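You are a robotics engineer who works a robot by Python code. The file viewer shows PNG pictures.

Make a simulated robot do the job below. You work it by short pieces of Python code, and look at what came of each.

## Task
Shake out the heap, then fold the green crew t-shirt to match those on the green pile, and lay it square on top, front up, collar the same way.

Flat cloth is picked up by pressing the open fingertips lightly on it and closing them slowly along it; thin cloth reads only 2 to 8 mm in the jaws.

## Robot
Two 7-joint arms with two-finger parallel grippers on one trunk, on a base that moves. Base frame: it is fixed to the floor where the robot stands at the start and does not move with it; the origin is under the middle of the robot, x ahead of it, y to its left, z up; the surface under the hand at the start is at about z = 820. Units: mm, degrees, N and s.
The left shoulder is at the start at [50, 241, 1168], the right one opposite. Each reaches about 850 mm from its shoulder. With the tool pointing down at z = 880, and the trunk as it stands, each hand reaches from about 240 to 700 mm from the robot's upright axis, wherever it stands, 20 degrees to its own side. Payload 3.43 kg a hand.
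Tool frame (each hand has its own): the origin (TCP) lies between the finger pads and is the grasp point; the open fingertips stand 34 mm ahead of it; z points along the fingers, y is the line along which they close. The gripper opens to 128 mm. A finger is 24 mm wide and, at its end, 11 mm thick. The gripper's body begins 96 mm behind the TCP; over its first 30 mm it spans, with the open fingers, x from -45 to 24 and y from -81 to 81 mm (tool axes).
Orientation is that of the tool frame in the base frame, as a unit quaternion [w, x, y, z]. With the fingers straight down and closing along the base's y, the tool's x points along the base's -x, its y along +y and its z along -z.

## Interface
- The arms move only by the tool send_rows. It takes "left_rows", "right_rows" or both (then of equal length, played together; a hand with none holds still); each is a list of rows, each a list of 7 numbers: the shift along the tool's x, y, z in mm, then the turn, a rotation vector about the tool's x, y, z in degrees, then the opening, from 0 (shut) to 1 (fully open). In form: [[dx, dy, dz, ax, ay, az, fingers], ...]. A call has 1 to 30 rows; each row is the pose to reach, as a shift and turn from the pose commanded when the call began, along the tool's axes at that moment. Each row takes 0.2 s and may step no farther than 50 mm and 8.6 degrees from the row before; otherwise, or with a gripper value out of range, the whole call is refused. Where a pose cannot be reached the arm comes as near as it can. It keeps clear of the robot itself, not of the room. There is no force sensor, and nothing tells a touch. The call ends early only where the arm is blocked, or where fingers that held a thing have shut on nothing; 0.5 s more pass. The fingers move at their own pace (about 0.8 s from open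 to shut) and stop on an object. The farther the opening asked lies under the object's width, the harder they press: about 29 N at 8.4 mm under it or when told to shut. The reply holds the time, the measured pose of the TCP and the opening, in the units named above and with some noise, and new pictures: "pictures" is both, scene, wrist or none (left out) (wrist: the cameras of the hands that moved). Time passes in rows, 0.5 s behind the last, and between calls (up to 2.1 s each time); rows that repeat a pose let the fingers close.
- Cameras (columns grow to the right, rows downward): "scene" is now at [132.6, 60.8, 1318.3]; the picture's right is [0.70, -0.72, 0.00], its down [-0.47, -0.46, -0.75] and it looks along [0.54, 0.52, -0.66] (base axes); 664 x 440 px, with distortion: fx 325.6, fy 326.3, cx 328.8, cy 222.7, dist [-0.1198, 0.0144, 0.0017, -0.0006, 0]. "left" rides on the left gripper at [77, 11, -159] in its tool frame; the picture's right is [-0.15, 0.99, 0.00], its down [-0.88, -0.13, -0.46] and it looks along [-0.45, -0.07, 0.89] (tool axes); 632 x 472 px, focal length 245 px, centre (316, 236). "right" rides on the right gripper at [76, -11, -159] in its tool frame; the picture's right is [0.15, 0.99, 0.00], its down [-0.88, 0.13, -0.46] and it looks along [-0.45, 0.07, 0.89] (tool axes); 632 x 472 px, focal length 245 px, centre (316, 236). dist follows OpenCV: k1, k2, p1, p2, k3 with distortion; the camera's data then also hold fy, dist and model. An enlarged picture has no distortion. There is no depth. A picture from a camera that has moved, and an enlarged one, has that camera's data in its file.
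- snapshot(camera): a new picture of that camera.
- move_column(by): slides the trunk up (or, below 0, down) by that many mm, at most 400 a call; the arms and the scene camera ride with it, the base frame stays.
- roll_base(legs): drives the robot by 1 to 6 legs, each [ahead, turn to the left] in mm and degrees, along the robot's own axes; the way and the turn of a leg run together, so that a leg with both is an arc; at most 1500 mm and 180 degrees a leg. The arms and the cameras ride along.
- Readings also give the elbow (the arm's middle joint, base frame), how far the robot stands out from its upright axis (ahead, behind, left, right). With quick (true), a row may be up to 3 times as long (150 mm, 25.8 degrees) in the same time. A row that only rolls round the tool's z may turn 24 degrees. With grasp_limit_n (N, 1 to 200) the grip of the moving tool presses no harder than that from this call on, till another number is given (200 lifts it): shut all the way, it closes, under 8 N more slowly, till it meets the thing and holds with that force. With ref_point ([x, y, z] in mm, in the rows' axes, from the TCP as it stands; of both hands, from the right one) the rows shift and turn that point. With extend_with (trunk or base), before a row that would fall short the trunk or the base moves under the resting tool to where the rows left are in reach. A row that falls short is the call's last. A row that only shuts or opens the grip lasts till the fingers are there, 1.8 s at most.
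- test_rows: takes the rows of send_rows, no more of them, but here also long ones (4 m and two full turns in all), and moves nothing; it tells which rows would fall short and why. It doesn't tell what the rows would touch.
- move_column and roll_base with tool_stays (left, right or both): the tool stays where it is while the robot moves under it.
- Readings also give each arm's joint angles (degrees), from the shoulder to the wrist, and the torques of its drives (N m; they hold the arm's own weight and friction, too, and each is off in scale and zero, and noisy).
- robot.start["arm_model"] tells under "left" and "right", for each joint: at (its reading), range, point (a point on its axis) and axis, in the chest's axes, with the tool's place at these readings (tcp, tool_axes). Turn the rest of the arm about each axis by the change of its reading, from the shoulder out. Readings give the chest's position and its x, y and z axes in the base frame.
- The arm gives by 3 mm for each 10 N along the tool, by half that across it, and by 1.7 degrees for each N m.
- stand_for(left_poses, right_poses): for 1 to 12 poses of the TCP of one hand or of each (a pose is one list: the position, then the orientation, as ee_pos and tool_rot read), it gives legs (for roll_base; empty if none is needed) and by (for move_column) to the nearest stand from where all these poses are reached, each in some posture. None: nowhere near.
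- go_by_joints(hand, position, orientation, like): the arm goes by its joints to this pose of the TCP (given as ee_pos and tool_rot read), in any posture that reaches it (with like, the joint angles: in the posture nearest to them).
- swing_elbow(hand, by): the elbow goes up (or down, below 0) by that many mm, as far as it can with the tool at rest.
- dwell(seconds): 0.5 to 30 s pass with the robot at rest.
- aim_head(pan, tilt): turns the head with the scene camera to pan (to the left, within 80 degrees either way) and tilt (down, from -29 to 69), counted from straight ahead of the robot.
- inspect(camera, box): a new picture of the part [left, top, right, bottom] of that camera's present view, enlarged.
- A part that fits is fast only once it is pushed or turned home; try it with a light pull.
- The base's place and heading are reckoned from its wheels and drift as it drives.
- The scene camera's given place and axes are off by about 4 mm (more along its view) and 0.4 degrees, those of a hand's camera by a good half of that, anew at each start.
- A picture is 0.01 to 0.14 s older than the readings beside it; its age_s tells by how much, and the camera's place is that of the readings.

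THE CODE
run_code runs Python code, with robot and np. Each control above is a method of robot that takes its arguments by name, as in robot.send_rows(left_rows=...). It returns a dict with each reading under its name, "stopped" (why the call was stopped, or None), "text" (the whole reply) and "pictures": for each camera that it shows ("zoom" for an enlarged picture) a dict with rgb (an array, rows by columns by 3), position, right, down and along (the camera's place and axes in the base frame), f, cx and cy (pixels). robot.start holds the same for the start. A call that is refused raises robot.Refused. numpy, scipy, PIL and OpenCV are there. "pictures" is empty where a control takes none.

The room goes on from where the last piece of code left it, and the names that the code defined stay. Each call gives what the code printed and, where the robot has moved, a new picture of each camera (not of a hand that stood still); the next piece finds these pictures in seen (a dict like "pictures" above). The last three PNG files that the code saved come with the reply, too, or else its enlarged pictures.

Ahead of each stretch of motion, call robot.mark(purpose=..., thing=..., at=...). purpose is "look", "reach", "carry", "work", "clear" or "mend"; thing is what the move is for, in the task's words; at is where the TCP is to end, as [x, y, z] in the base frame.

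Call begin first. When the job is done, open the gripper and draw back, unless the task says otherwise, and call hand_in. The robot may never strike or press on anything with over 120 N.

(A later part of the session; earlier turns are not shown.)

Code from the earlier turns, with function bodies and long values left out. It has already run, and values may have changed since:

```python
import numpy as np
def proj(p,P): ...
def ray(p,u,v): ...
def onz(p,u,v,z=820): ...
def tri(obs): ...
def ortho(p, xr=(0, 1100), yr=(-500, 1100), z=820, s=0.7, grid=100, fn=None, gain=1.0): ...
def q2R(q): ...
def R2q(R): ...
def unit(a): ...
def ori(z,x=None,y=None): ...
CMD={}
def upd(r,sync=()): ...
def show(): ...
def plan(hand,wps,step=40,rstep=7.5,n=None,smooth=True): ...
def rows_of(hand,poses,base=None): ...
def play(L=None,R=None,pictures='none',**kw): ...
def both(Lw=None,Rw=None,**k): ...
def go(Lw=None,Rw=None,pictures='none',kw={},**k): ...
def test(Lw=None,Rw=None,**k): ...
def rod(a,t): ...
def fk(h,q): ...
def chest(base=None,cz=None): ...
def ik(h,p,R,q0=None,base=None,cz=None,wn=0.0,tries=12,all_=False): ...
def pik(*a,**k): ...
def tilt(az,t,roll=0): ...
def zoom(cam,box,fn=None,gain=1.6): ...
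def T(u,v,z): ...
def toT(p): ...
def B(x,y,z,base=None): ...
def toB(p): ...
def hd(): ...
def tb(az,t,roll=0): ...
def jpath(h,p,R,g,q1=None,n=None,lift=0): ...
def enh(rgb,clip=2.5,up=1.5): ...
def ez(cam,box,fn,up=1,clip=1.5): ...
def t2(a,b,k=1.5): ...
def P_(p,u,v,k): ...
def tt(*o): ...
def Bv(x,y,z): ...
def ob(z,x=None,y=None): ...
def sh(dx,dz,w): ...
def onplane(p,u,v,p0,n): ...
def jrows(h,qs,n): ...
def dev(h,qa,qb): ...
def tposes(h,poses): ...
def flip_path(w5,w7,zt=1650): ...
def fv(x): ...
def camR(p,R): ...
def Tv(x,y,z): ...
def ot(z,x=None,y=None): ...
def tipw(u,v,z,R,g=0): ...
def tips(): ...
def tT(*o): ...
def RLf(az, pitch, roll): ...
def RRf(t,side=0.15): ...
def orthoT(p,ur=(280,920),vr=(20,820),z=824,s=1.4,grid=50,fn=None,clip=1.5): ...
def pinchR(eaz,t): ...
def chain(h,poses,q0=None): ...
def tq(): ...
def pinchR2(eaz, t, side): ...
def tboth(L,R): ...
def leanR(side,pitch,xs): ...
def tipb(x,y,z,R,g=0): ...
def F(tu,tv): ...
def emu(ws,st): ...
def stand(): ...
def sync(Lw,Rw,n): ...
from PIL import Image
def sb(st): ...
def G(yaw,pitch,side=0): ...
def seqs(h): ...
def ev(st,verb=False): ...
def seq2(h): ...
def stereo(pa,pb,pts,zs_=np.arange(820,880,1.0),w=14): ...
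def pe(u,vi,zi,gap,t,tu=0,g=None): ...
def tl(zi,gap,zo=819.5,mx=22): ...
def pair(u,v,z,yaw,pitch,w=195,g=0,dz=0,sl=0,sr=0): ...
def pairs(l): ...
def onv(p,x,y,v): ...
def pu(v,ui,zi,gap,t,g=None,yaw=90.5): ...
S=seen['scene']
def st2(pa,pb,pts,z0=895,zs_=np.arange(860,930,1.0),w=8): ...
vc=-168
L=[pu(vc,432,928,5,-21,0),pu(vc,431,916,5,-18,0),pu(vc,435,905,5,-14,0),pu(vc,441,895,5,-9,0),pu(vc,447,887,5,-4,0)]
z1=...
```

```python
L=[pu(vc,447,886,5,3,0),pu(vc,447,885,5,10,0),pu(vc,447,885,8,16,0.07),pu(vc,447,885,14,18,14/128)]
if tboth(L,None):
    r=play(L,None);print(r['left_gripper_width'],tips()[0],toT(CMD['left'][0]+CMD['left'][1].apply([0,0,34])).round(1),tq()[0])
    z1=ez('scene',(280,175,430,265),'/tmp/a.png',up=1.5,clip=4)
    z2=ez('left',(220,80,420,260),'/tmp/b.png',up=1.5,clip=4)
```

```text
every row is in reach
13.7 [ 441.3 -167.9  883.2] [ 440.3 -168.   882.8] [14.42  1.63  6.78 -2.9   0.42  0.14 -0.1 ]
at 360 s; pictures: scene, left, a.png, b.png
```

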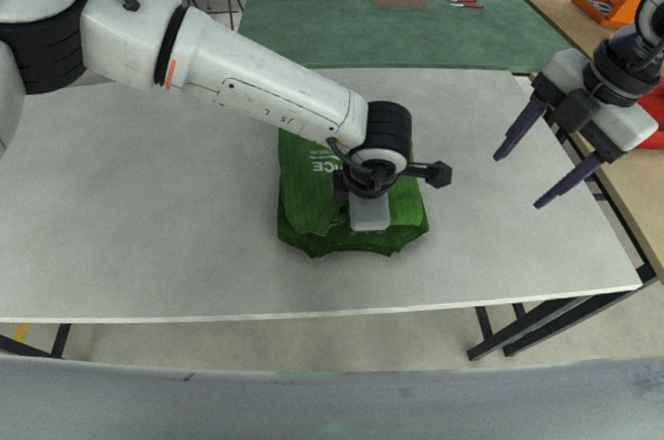

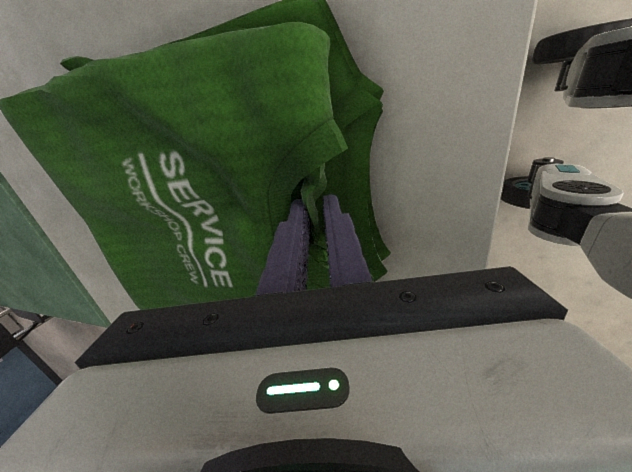

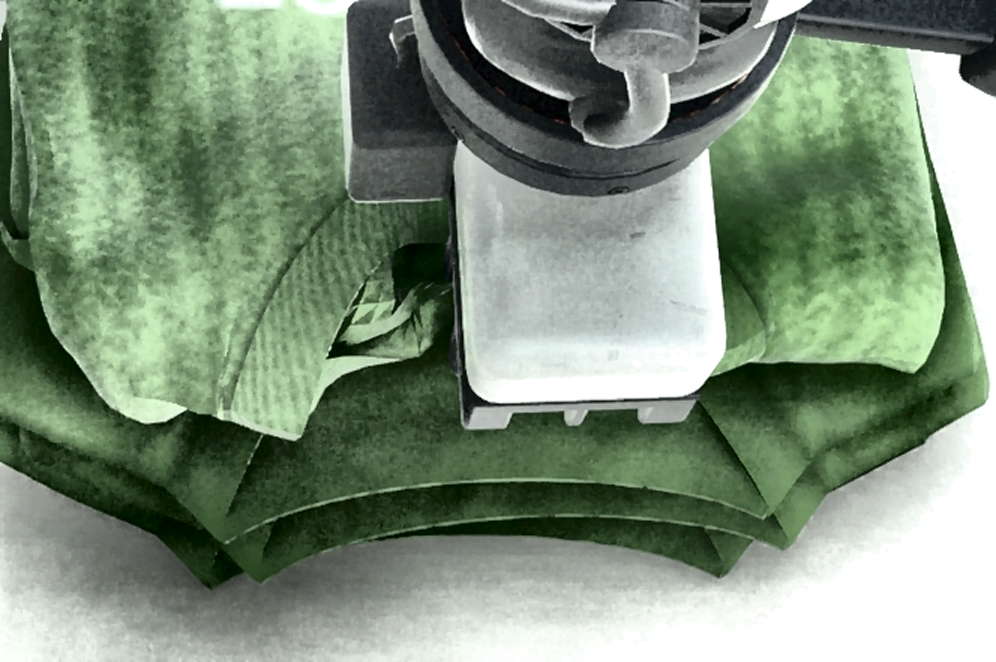

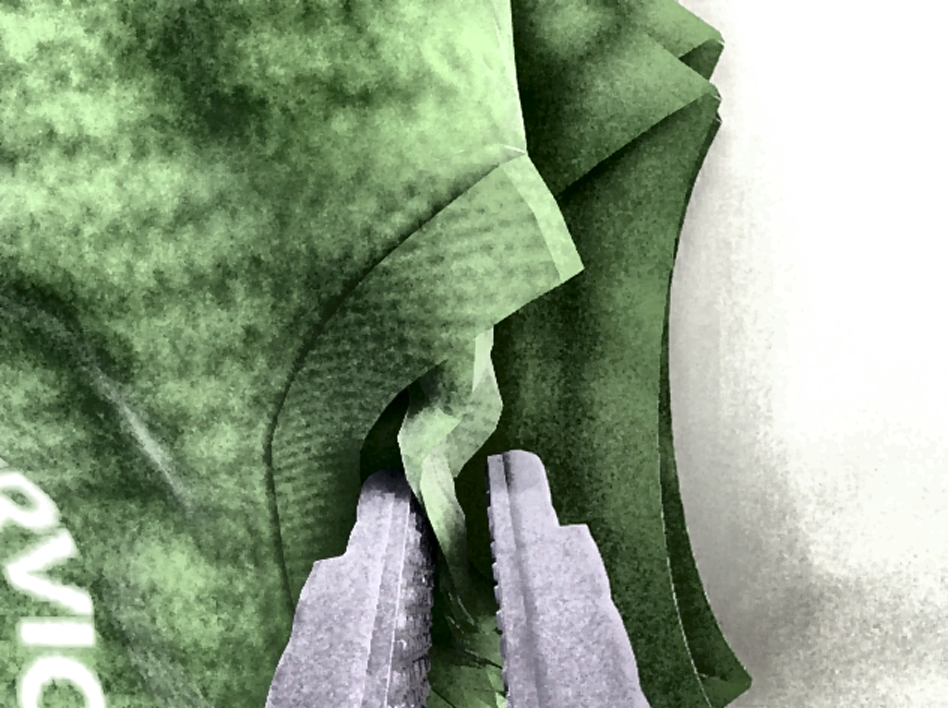

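```python
L=[pu(vc,446,885,9,16,0),pu(vc,446,885,5,14,0),pu(vc,446,885,5,14,0)]
Lw=[pu(vc,444,898,5,3,0),pu(vc,436,910,5,-14,0),pu(vc,426,912,5,-30,0),pu(vc,421,903,5,-40,0)]
c0=list(CMD['left']);CMD['left']=list(L[-1]);L2=plan('left',Lw,step=10,rstep=7);CMD['left']=c0
if tboth(L+L2,None):
    r=play(L,None);print(r['left_gripper_width'],tips()[0])
    if r['left_gripper_width']>1.5:
        r=play(L2,None);print(r['left_gripper_width'],tips()[0]);show()
    z1=ez('scene',(280,175,430,265),'/tmp/a.png',up=1.5,clip=4)
    z2=ez('left',(220,80,420,260),'/tmp/b.png',up=1.5,clip=4)
```

```text
left hand would fall short: row 11, 12 (row 11: the arm is stretched; short by 3.0 mm and 7.0 degrees; no clear posture reaches the last pose from here; it does with the base 100.0 mm ahead and 0.0 to the left; it does with the tool turned by [6.0, -29.0, 0.0] degrees about the base axes; with extend_with the robot looks for a place from which the rows are in reach)
at 360 s; pictures: scene
```

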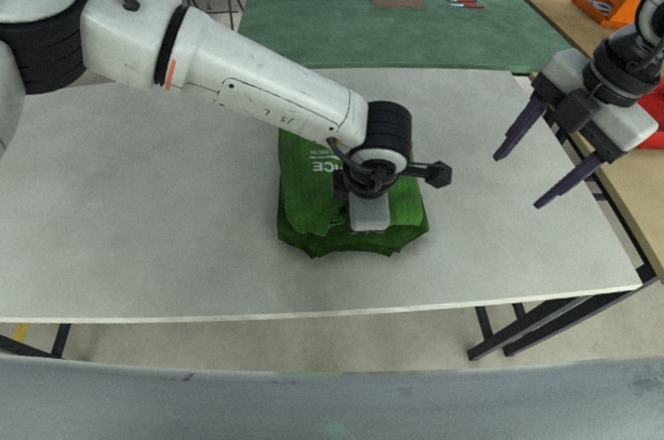

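```python
L=[pu(vc,446,885,9,16,0),pu(vc,446,885,5,14,0),pu(vc,446,885,5,14,0)]
L2=[pu(vc,446,896,5,9,0),pu(vc,443,908,5,3,0),pu(vc,435,914,5,-3,0),pu(vc,426,910,5,-8,0),pu(vc,422,900,5,-10,0),pu(vc,423,891,5,-10,0)]
if tboth(L+L2,None):
    r=play(L,None);print(r['left_gripper_width'],tips()[0])
    if r['left_gripper_width']>1.5:
        r=play(L2,None);print(r['left_gripper_width'],tips()[0])
    z1=ez('scene',(280,175,430,265),'/tmp/a.png',up=1.5,clip=4)
    z2=ez('left',(220,80,420,260),'/tmp/b.png',up=1.5,clip=4)
```

```text
every row is in reach
2.7 [ 443.7 -168.1  884.4]
2.7 [ 420.6 -168.2  891.2]
at 363 s; pictures: scene, left, a.png, b.png
```

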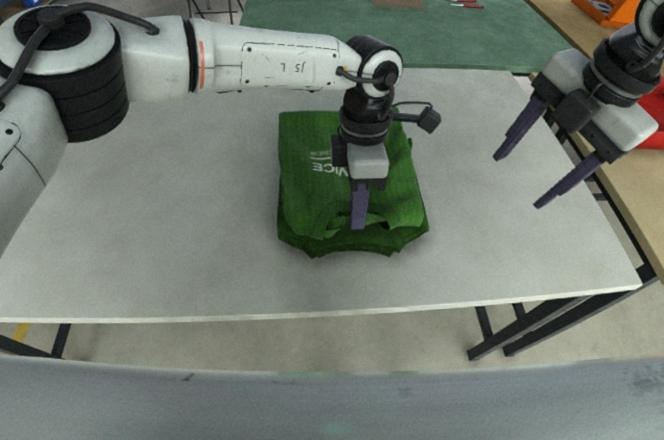

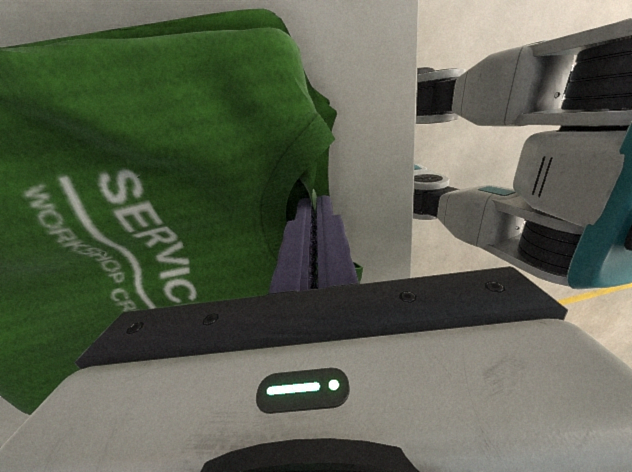

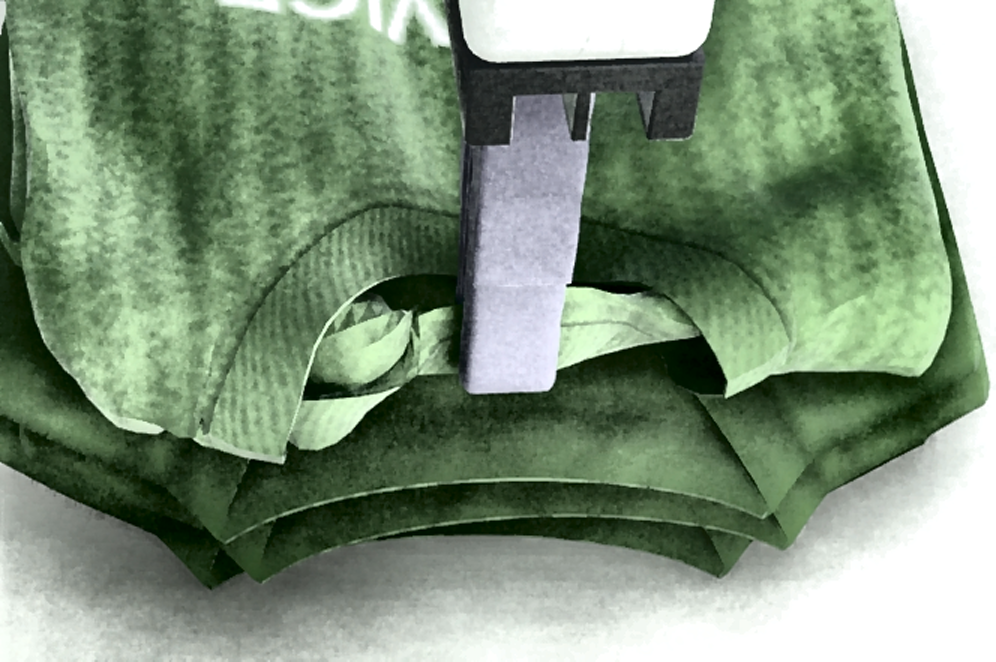

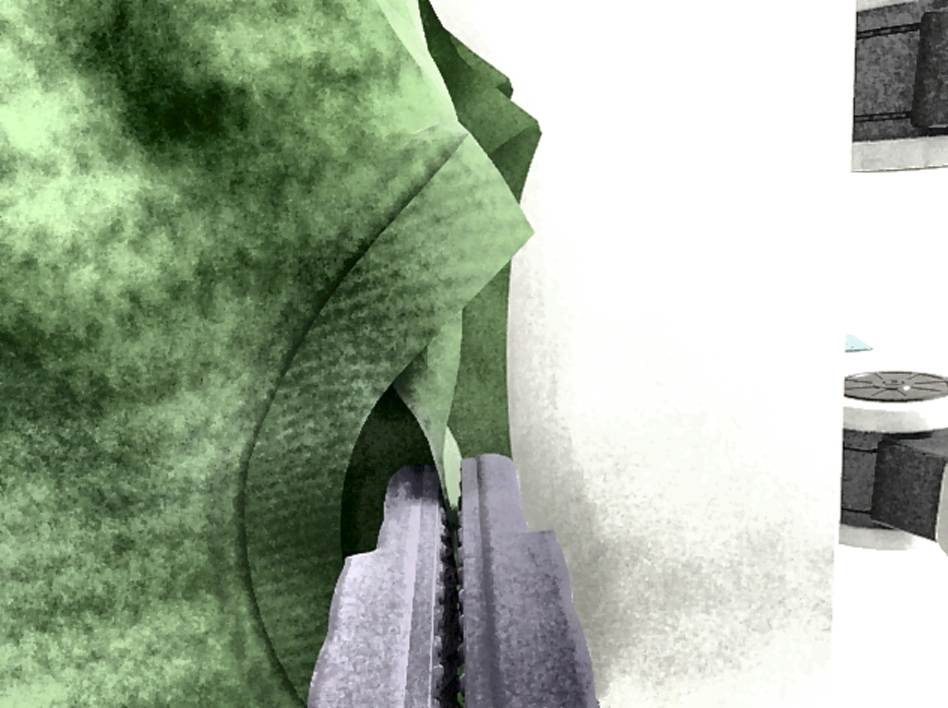

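```python
L=[pu(vc,425,886,5,-9,0),pu(vc,430,882,5,-6,0),pu(vc,436,880,5,-2,0),pu(vc,441,879,5,3,0)]
r=play(L,None);print(r['left_gripper_width'],tips()[0],toT(CMD['left'][0]+CMD['left'][1].apply([0,0,34])).round(1),tq()[0])
z1=ez('scene',(280,175,430,265),'/tmp/a.png',up=1.5,clip=4)
z2=ez('left',(220,80,420,260),'/tmp/b.png',up=1.5,clip=4)
```

```text
2.7 [ 436.  -168.9  882.5] [ 438.5 -168.   878.9] [14.76  1.84  4.06 -4.47 -1.36 -0.18 -0.16]
at 364 s; pictures: scene, left, a.png, b.png
```

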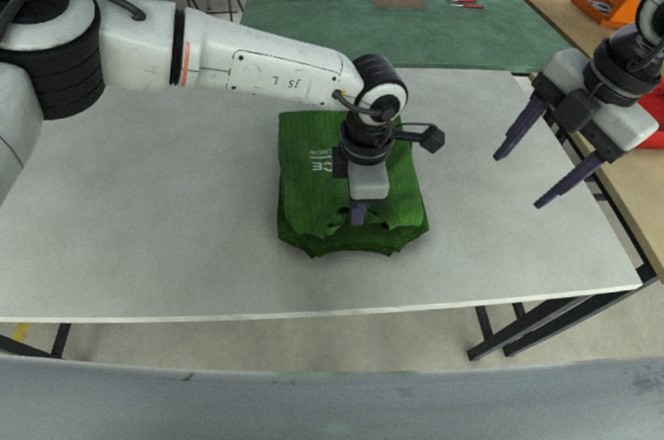

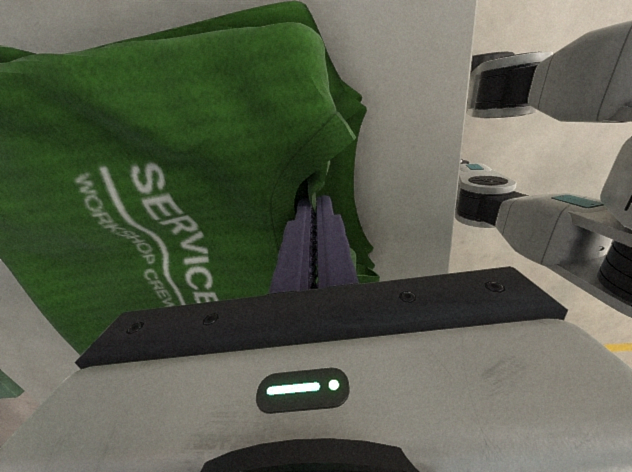

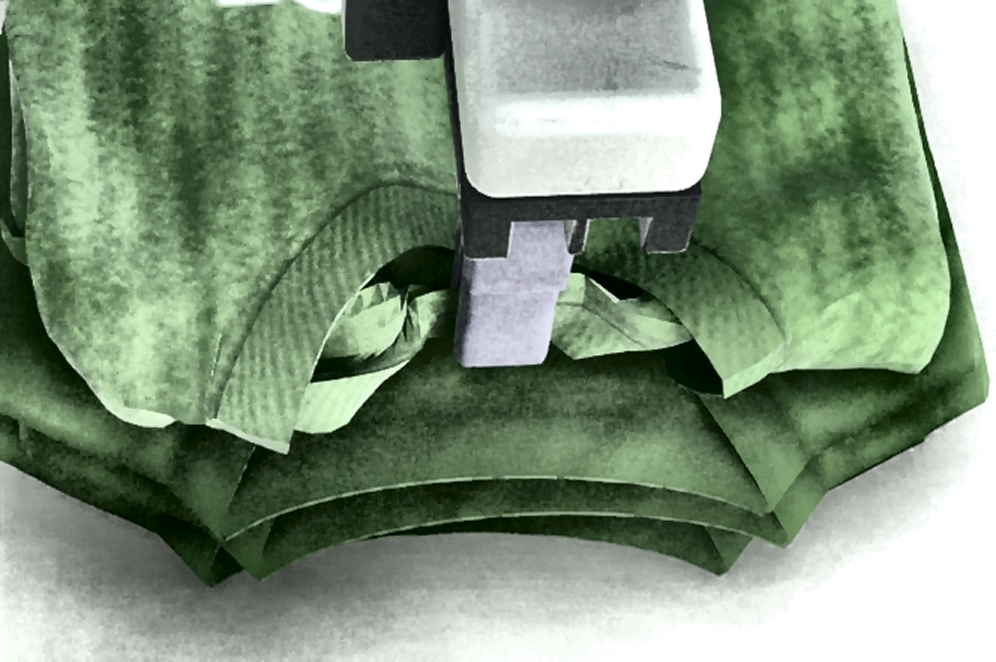

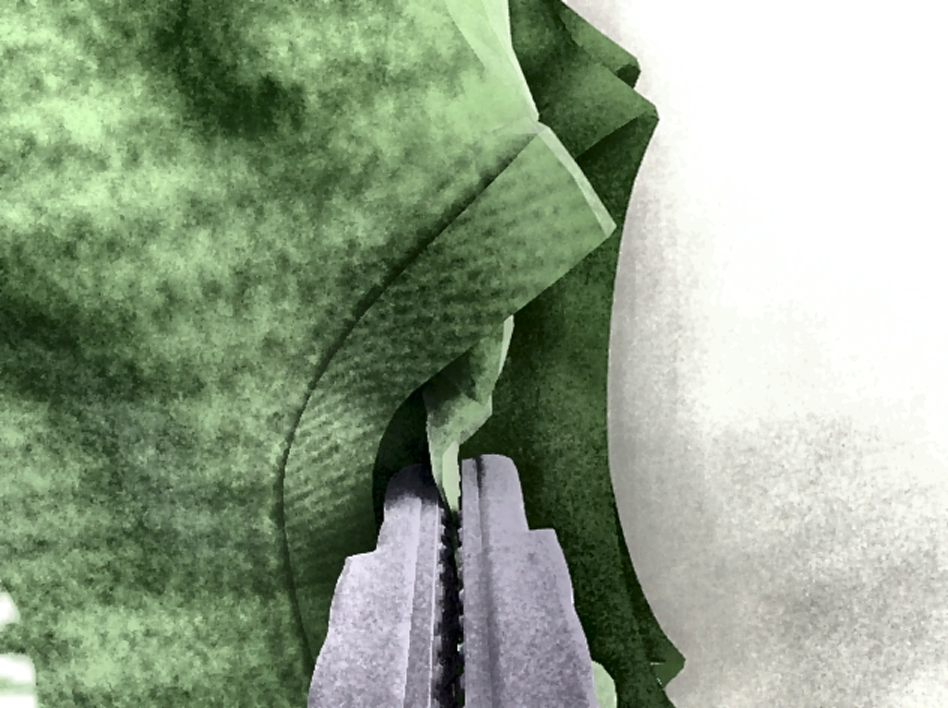

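```python
L=[pu(vc,439,886,5,0,0),pu(vc,432,892,5,-6,0),pu(vc,425,893,5,-12,0),pu(vc,423,888,5,-16,0)]
L+=[pu(vc,423,885,12,-17,12/128),pu(vc,423,884,24,-17,24/128),pu(vc,423,884,36,-17,36/128)]
if tboth(L,None):
    r=play(L,None);print(r['left_gripper_width'],tips()[0],toT(CMD['left'][0]+CMD['left'][1].apply([0,0,34])).round(1),tq()[0])
    z1=ez('scene',(280,175,430,265),'/tmp/a.png',up=1.5,clip=4)
    z2=ez('left',(220,80,420,260),'/tmp/b.png',up=1.5,clip=4)
```

```text
every row is in reach
36.0 [ 406.1 -167.6  889. ] [ 405.8 -168.   889.3] [18.09  0.53  6.51 -2.42  0.63  0.33 -0.15]
at 366 s; pictures: scene, left, a.png, b.png
```

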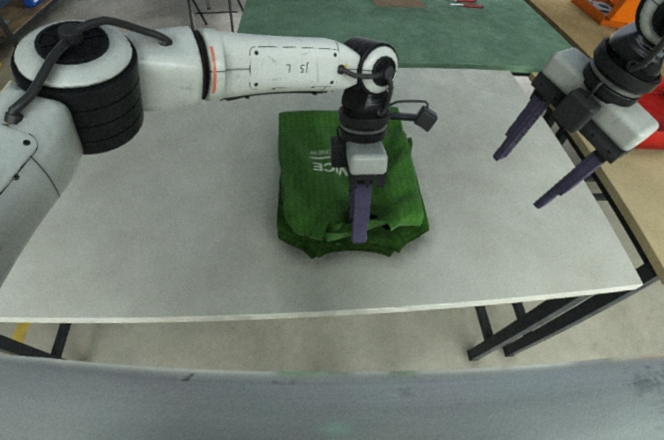

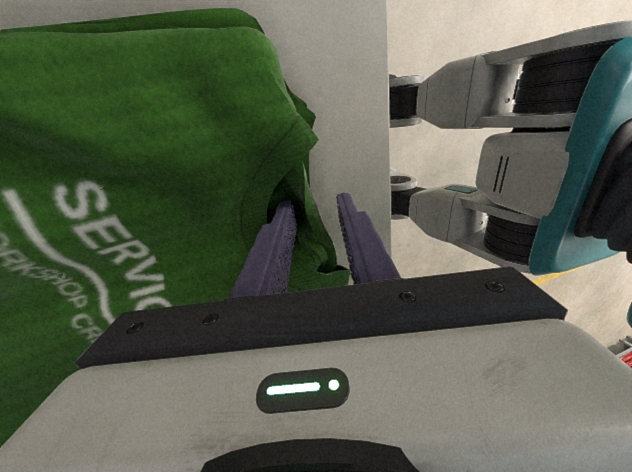

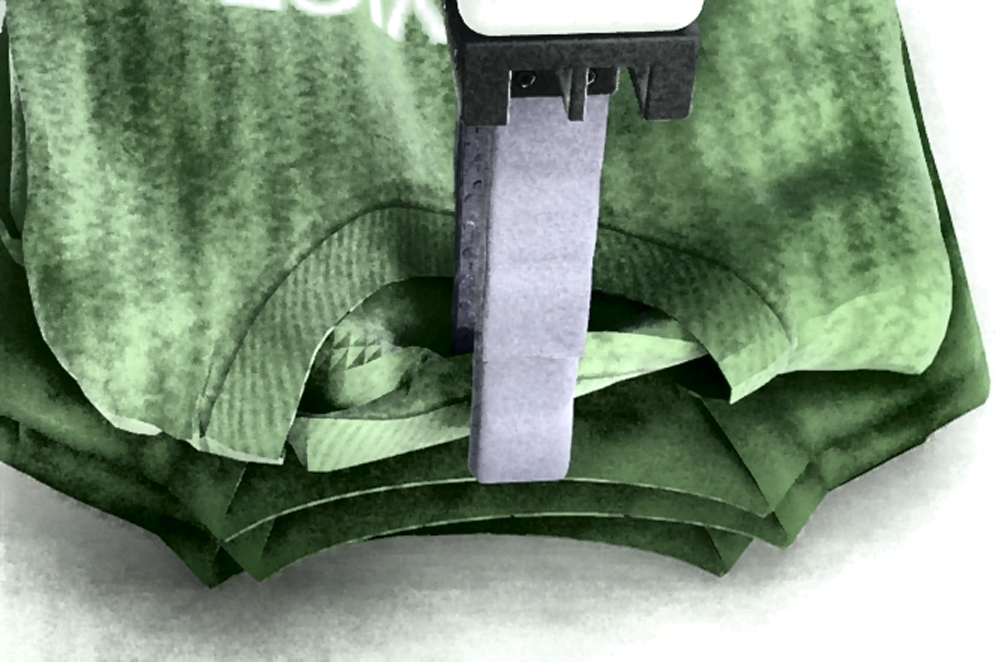

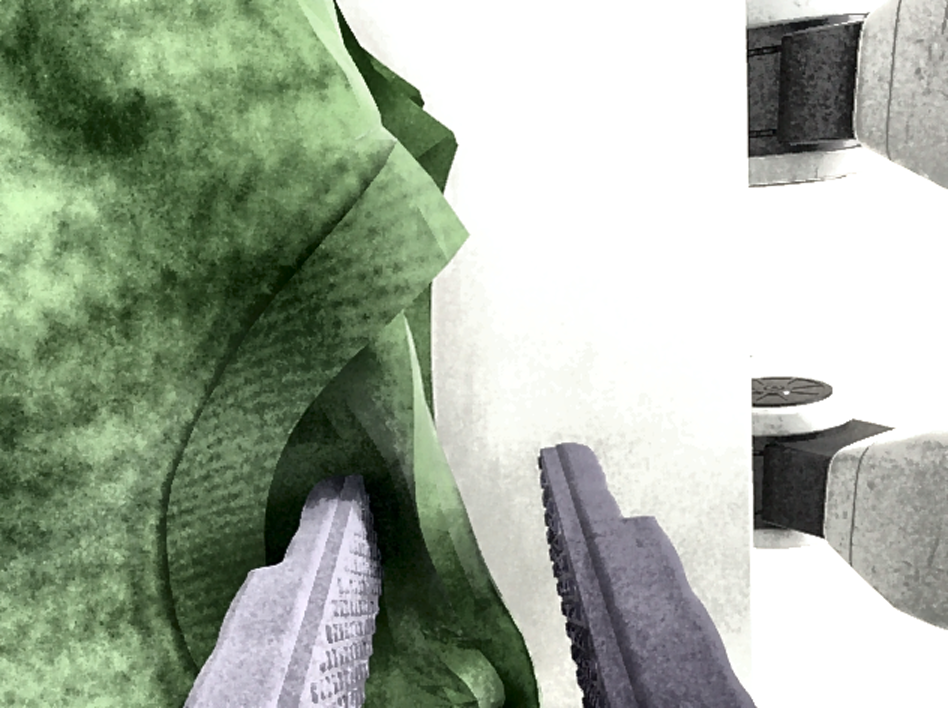

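```python
Lw=[pu(vc,427,905,36,-16),pu(vc,428,945,38,-12),tipw(400,-90,1010,G(95,-3),0.5),tipw(390,70,1030,G(105,5),0.62)]
L=plan('left',Lw,step=35)
if tboth(L,None):
    robot.mark(purpose='clear',thing='green crew t-shirt on the pile',at=list(Lw[-1][0].round()))
    r=play(L,None);show();print(tips())
    z1=ez('scene',(250,85,460,275),'/tmp/a.png',up=1.5,clip=3)
    z3=ez('right',(40,70,320,300),'/tmp/c.png',up=1.5,clip=3)
    _=orthoT(z1,(330,800),(-360,40),z=897,s=1.8,fn='/tmp/b.png')
```

```text
every row is in reach
left [ 363.4  151.2 1063.5] cmd [ 363.7  150.3 1063.9] z [ 0.09 -0.01 -1.  ] x [-0.05 -1.    0.  ] w 80.0 q [ 120.   48. -110.  118.  -76.   81.  -35.] el [167.0, 394.0, 1326.0]
right [ 471.4 -309.9 1053.3] cmd [ 471.2 -310.1 1053.7] z [ 0.11  0.09 -0.99] x [ 0.6 -0.8 -0. ] w 79.8 q [ 90.  64. -78. 112. -88.  94. 110.] el [272.0, -568.0, 1228.0]
base [-9.7, -98.2, 8.6] chest [-8.6, -95.1, 1222.3] out [500.0, 280.0, 520.0, 580.0] trav [-394.0, 7.0] head [0.0, 55.9] t 368.6 stopped None
[array([ 389.9,   70.9, 1029.6]), array([ 400.2, -399.8, 1019.6])]
at 369 s; pictures: scene, left, a.png, c.png, b.png
```

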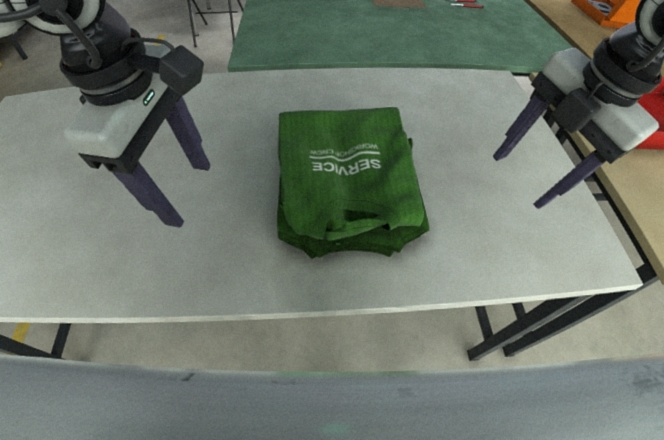

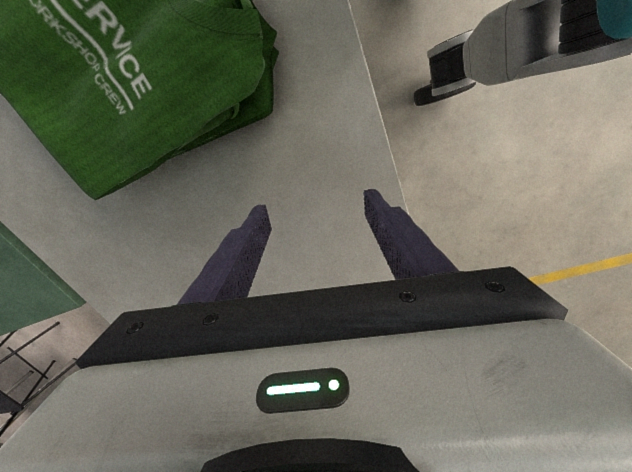

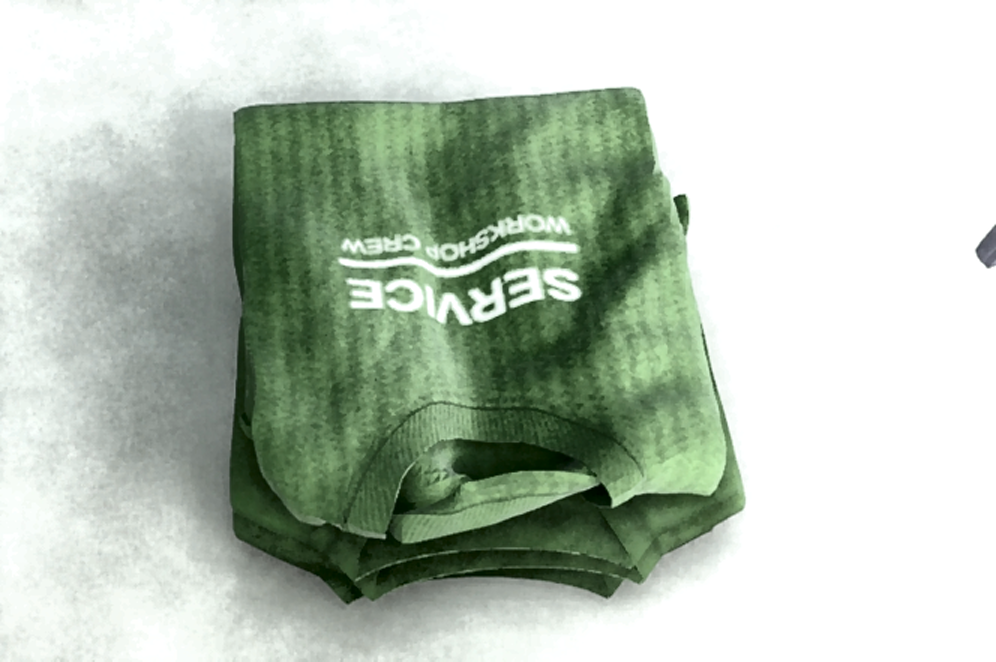

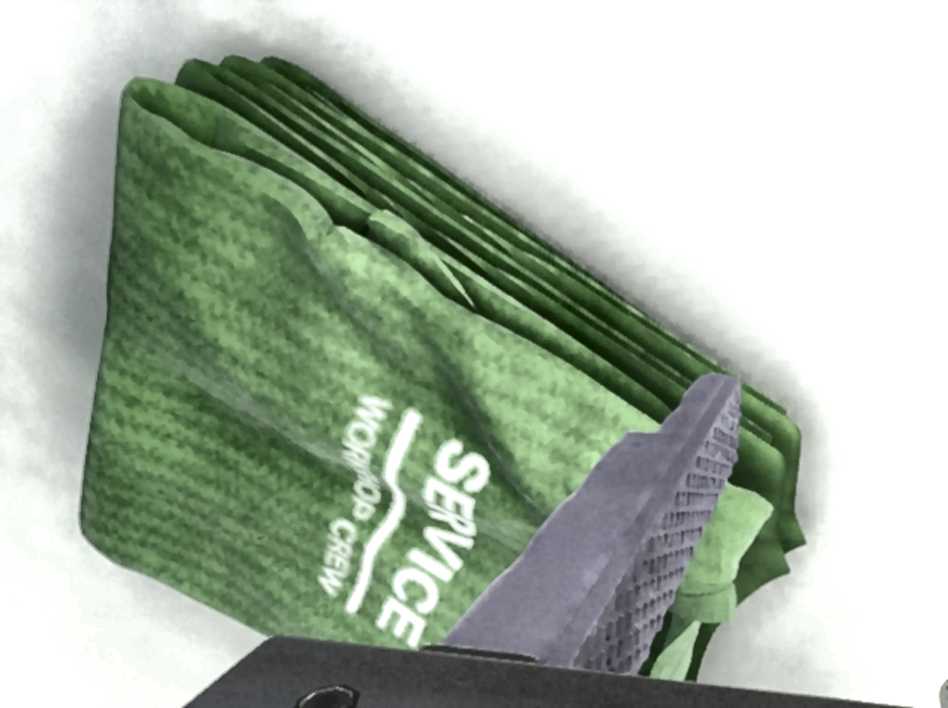

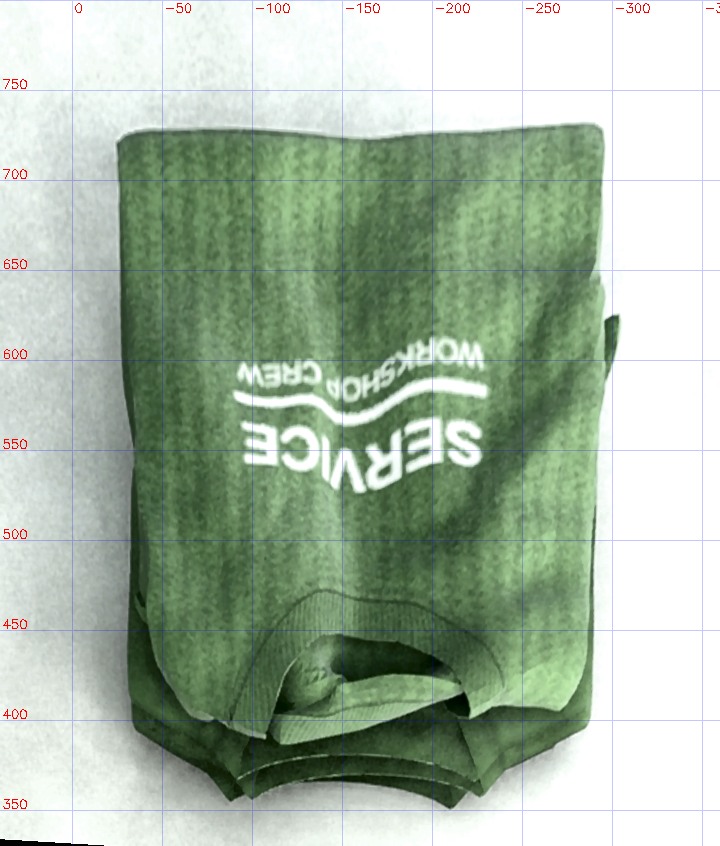

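```python
z2=ez('left',(0,0,300,224),'/tmp/a.png',up=1.5,clip=3)
S2=robot.snapshot(camera='scene')['pictures']['scene']
for nm,(x,y) in dict(tipL=(311,257),tipR=(391,255),shR=(429,231),shL=(277,238)).items(): print(nm,toT(onz(S2,x,y,850)).round())
a=np.hstack([S['rgb'][200:275,260:445],S2['rgb'][200:275,260:445]]);Image.fromarray(a).resize((1480,300),Image.BICUBIC).save('/tmp/b.png')
```

```text
tipL [384. -85. 850.]
tipR [ 379. -225.  850.]
shR [ 424. -305.  850.]
shL [426. -25. 850.]
at 369 s; pictures: a.png, b.png
```

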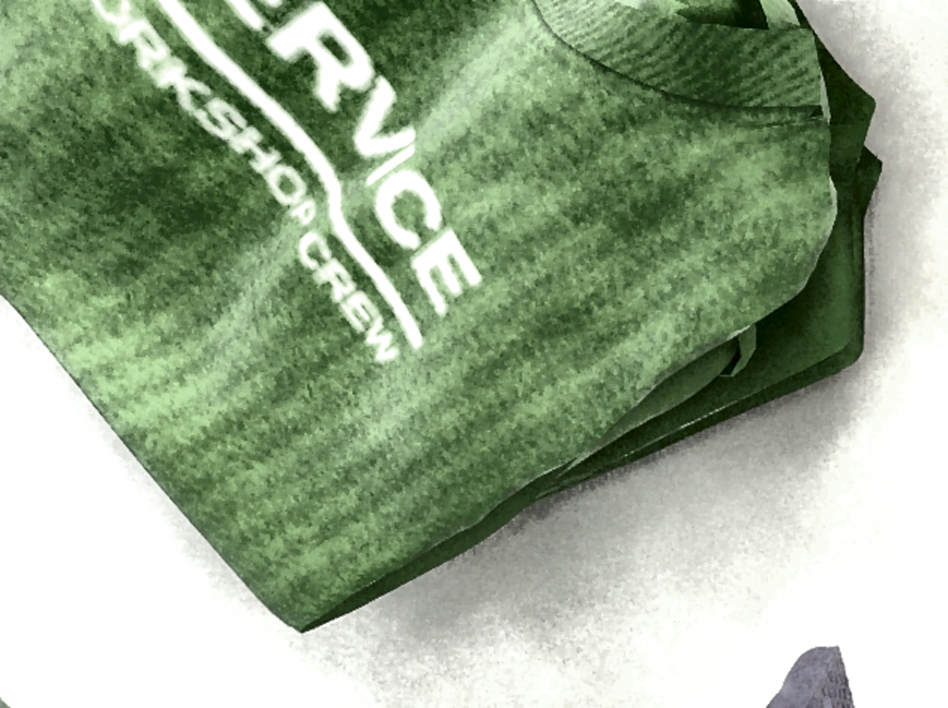

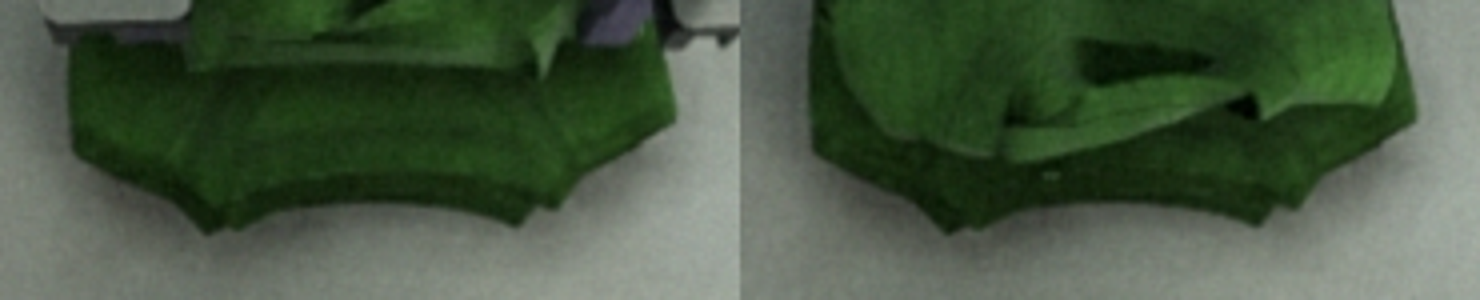

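Request:
hand_in()

```text
Handed in.
```

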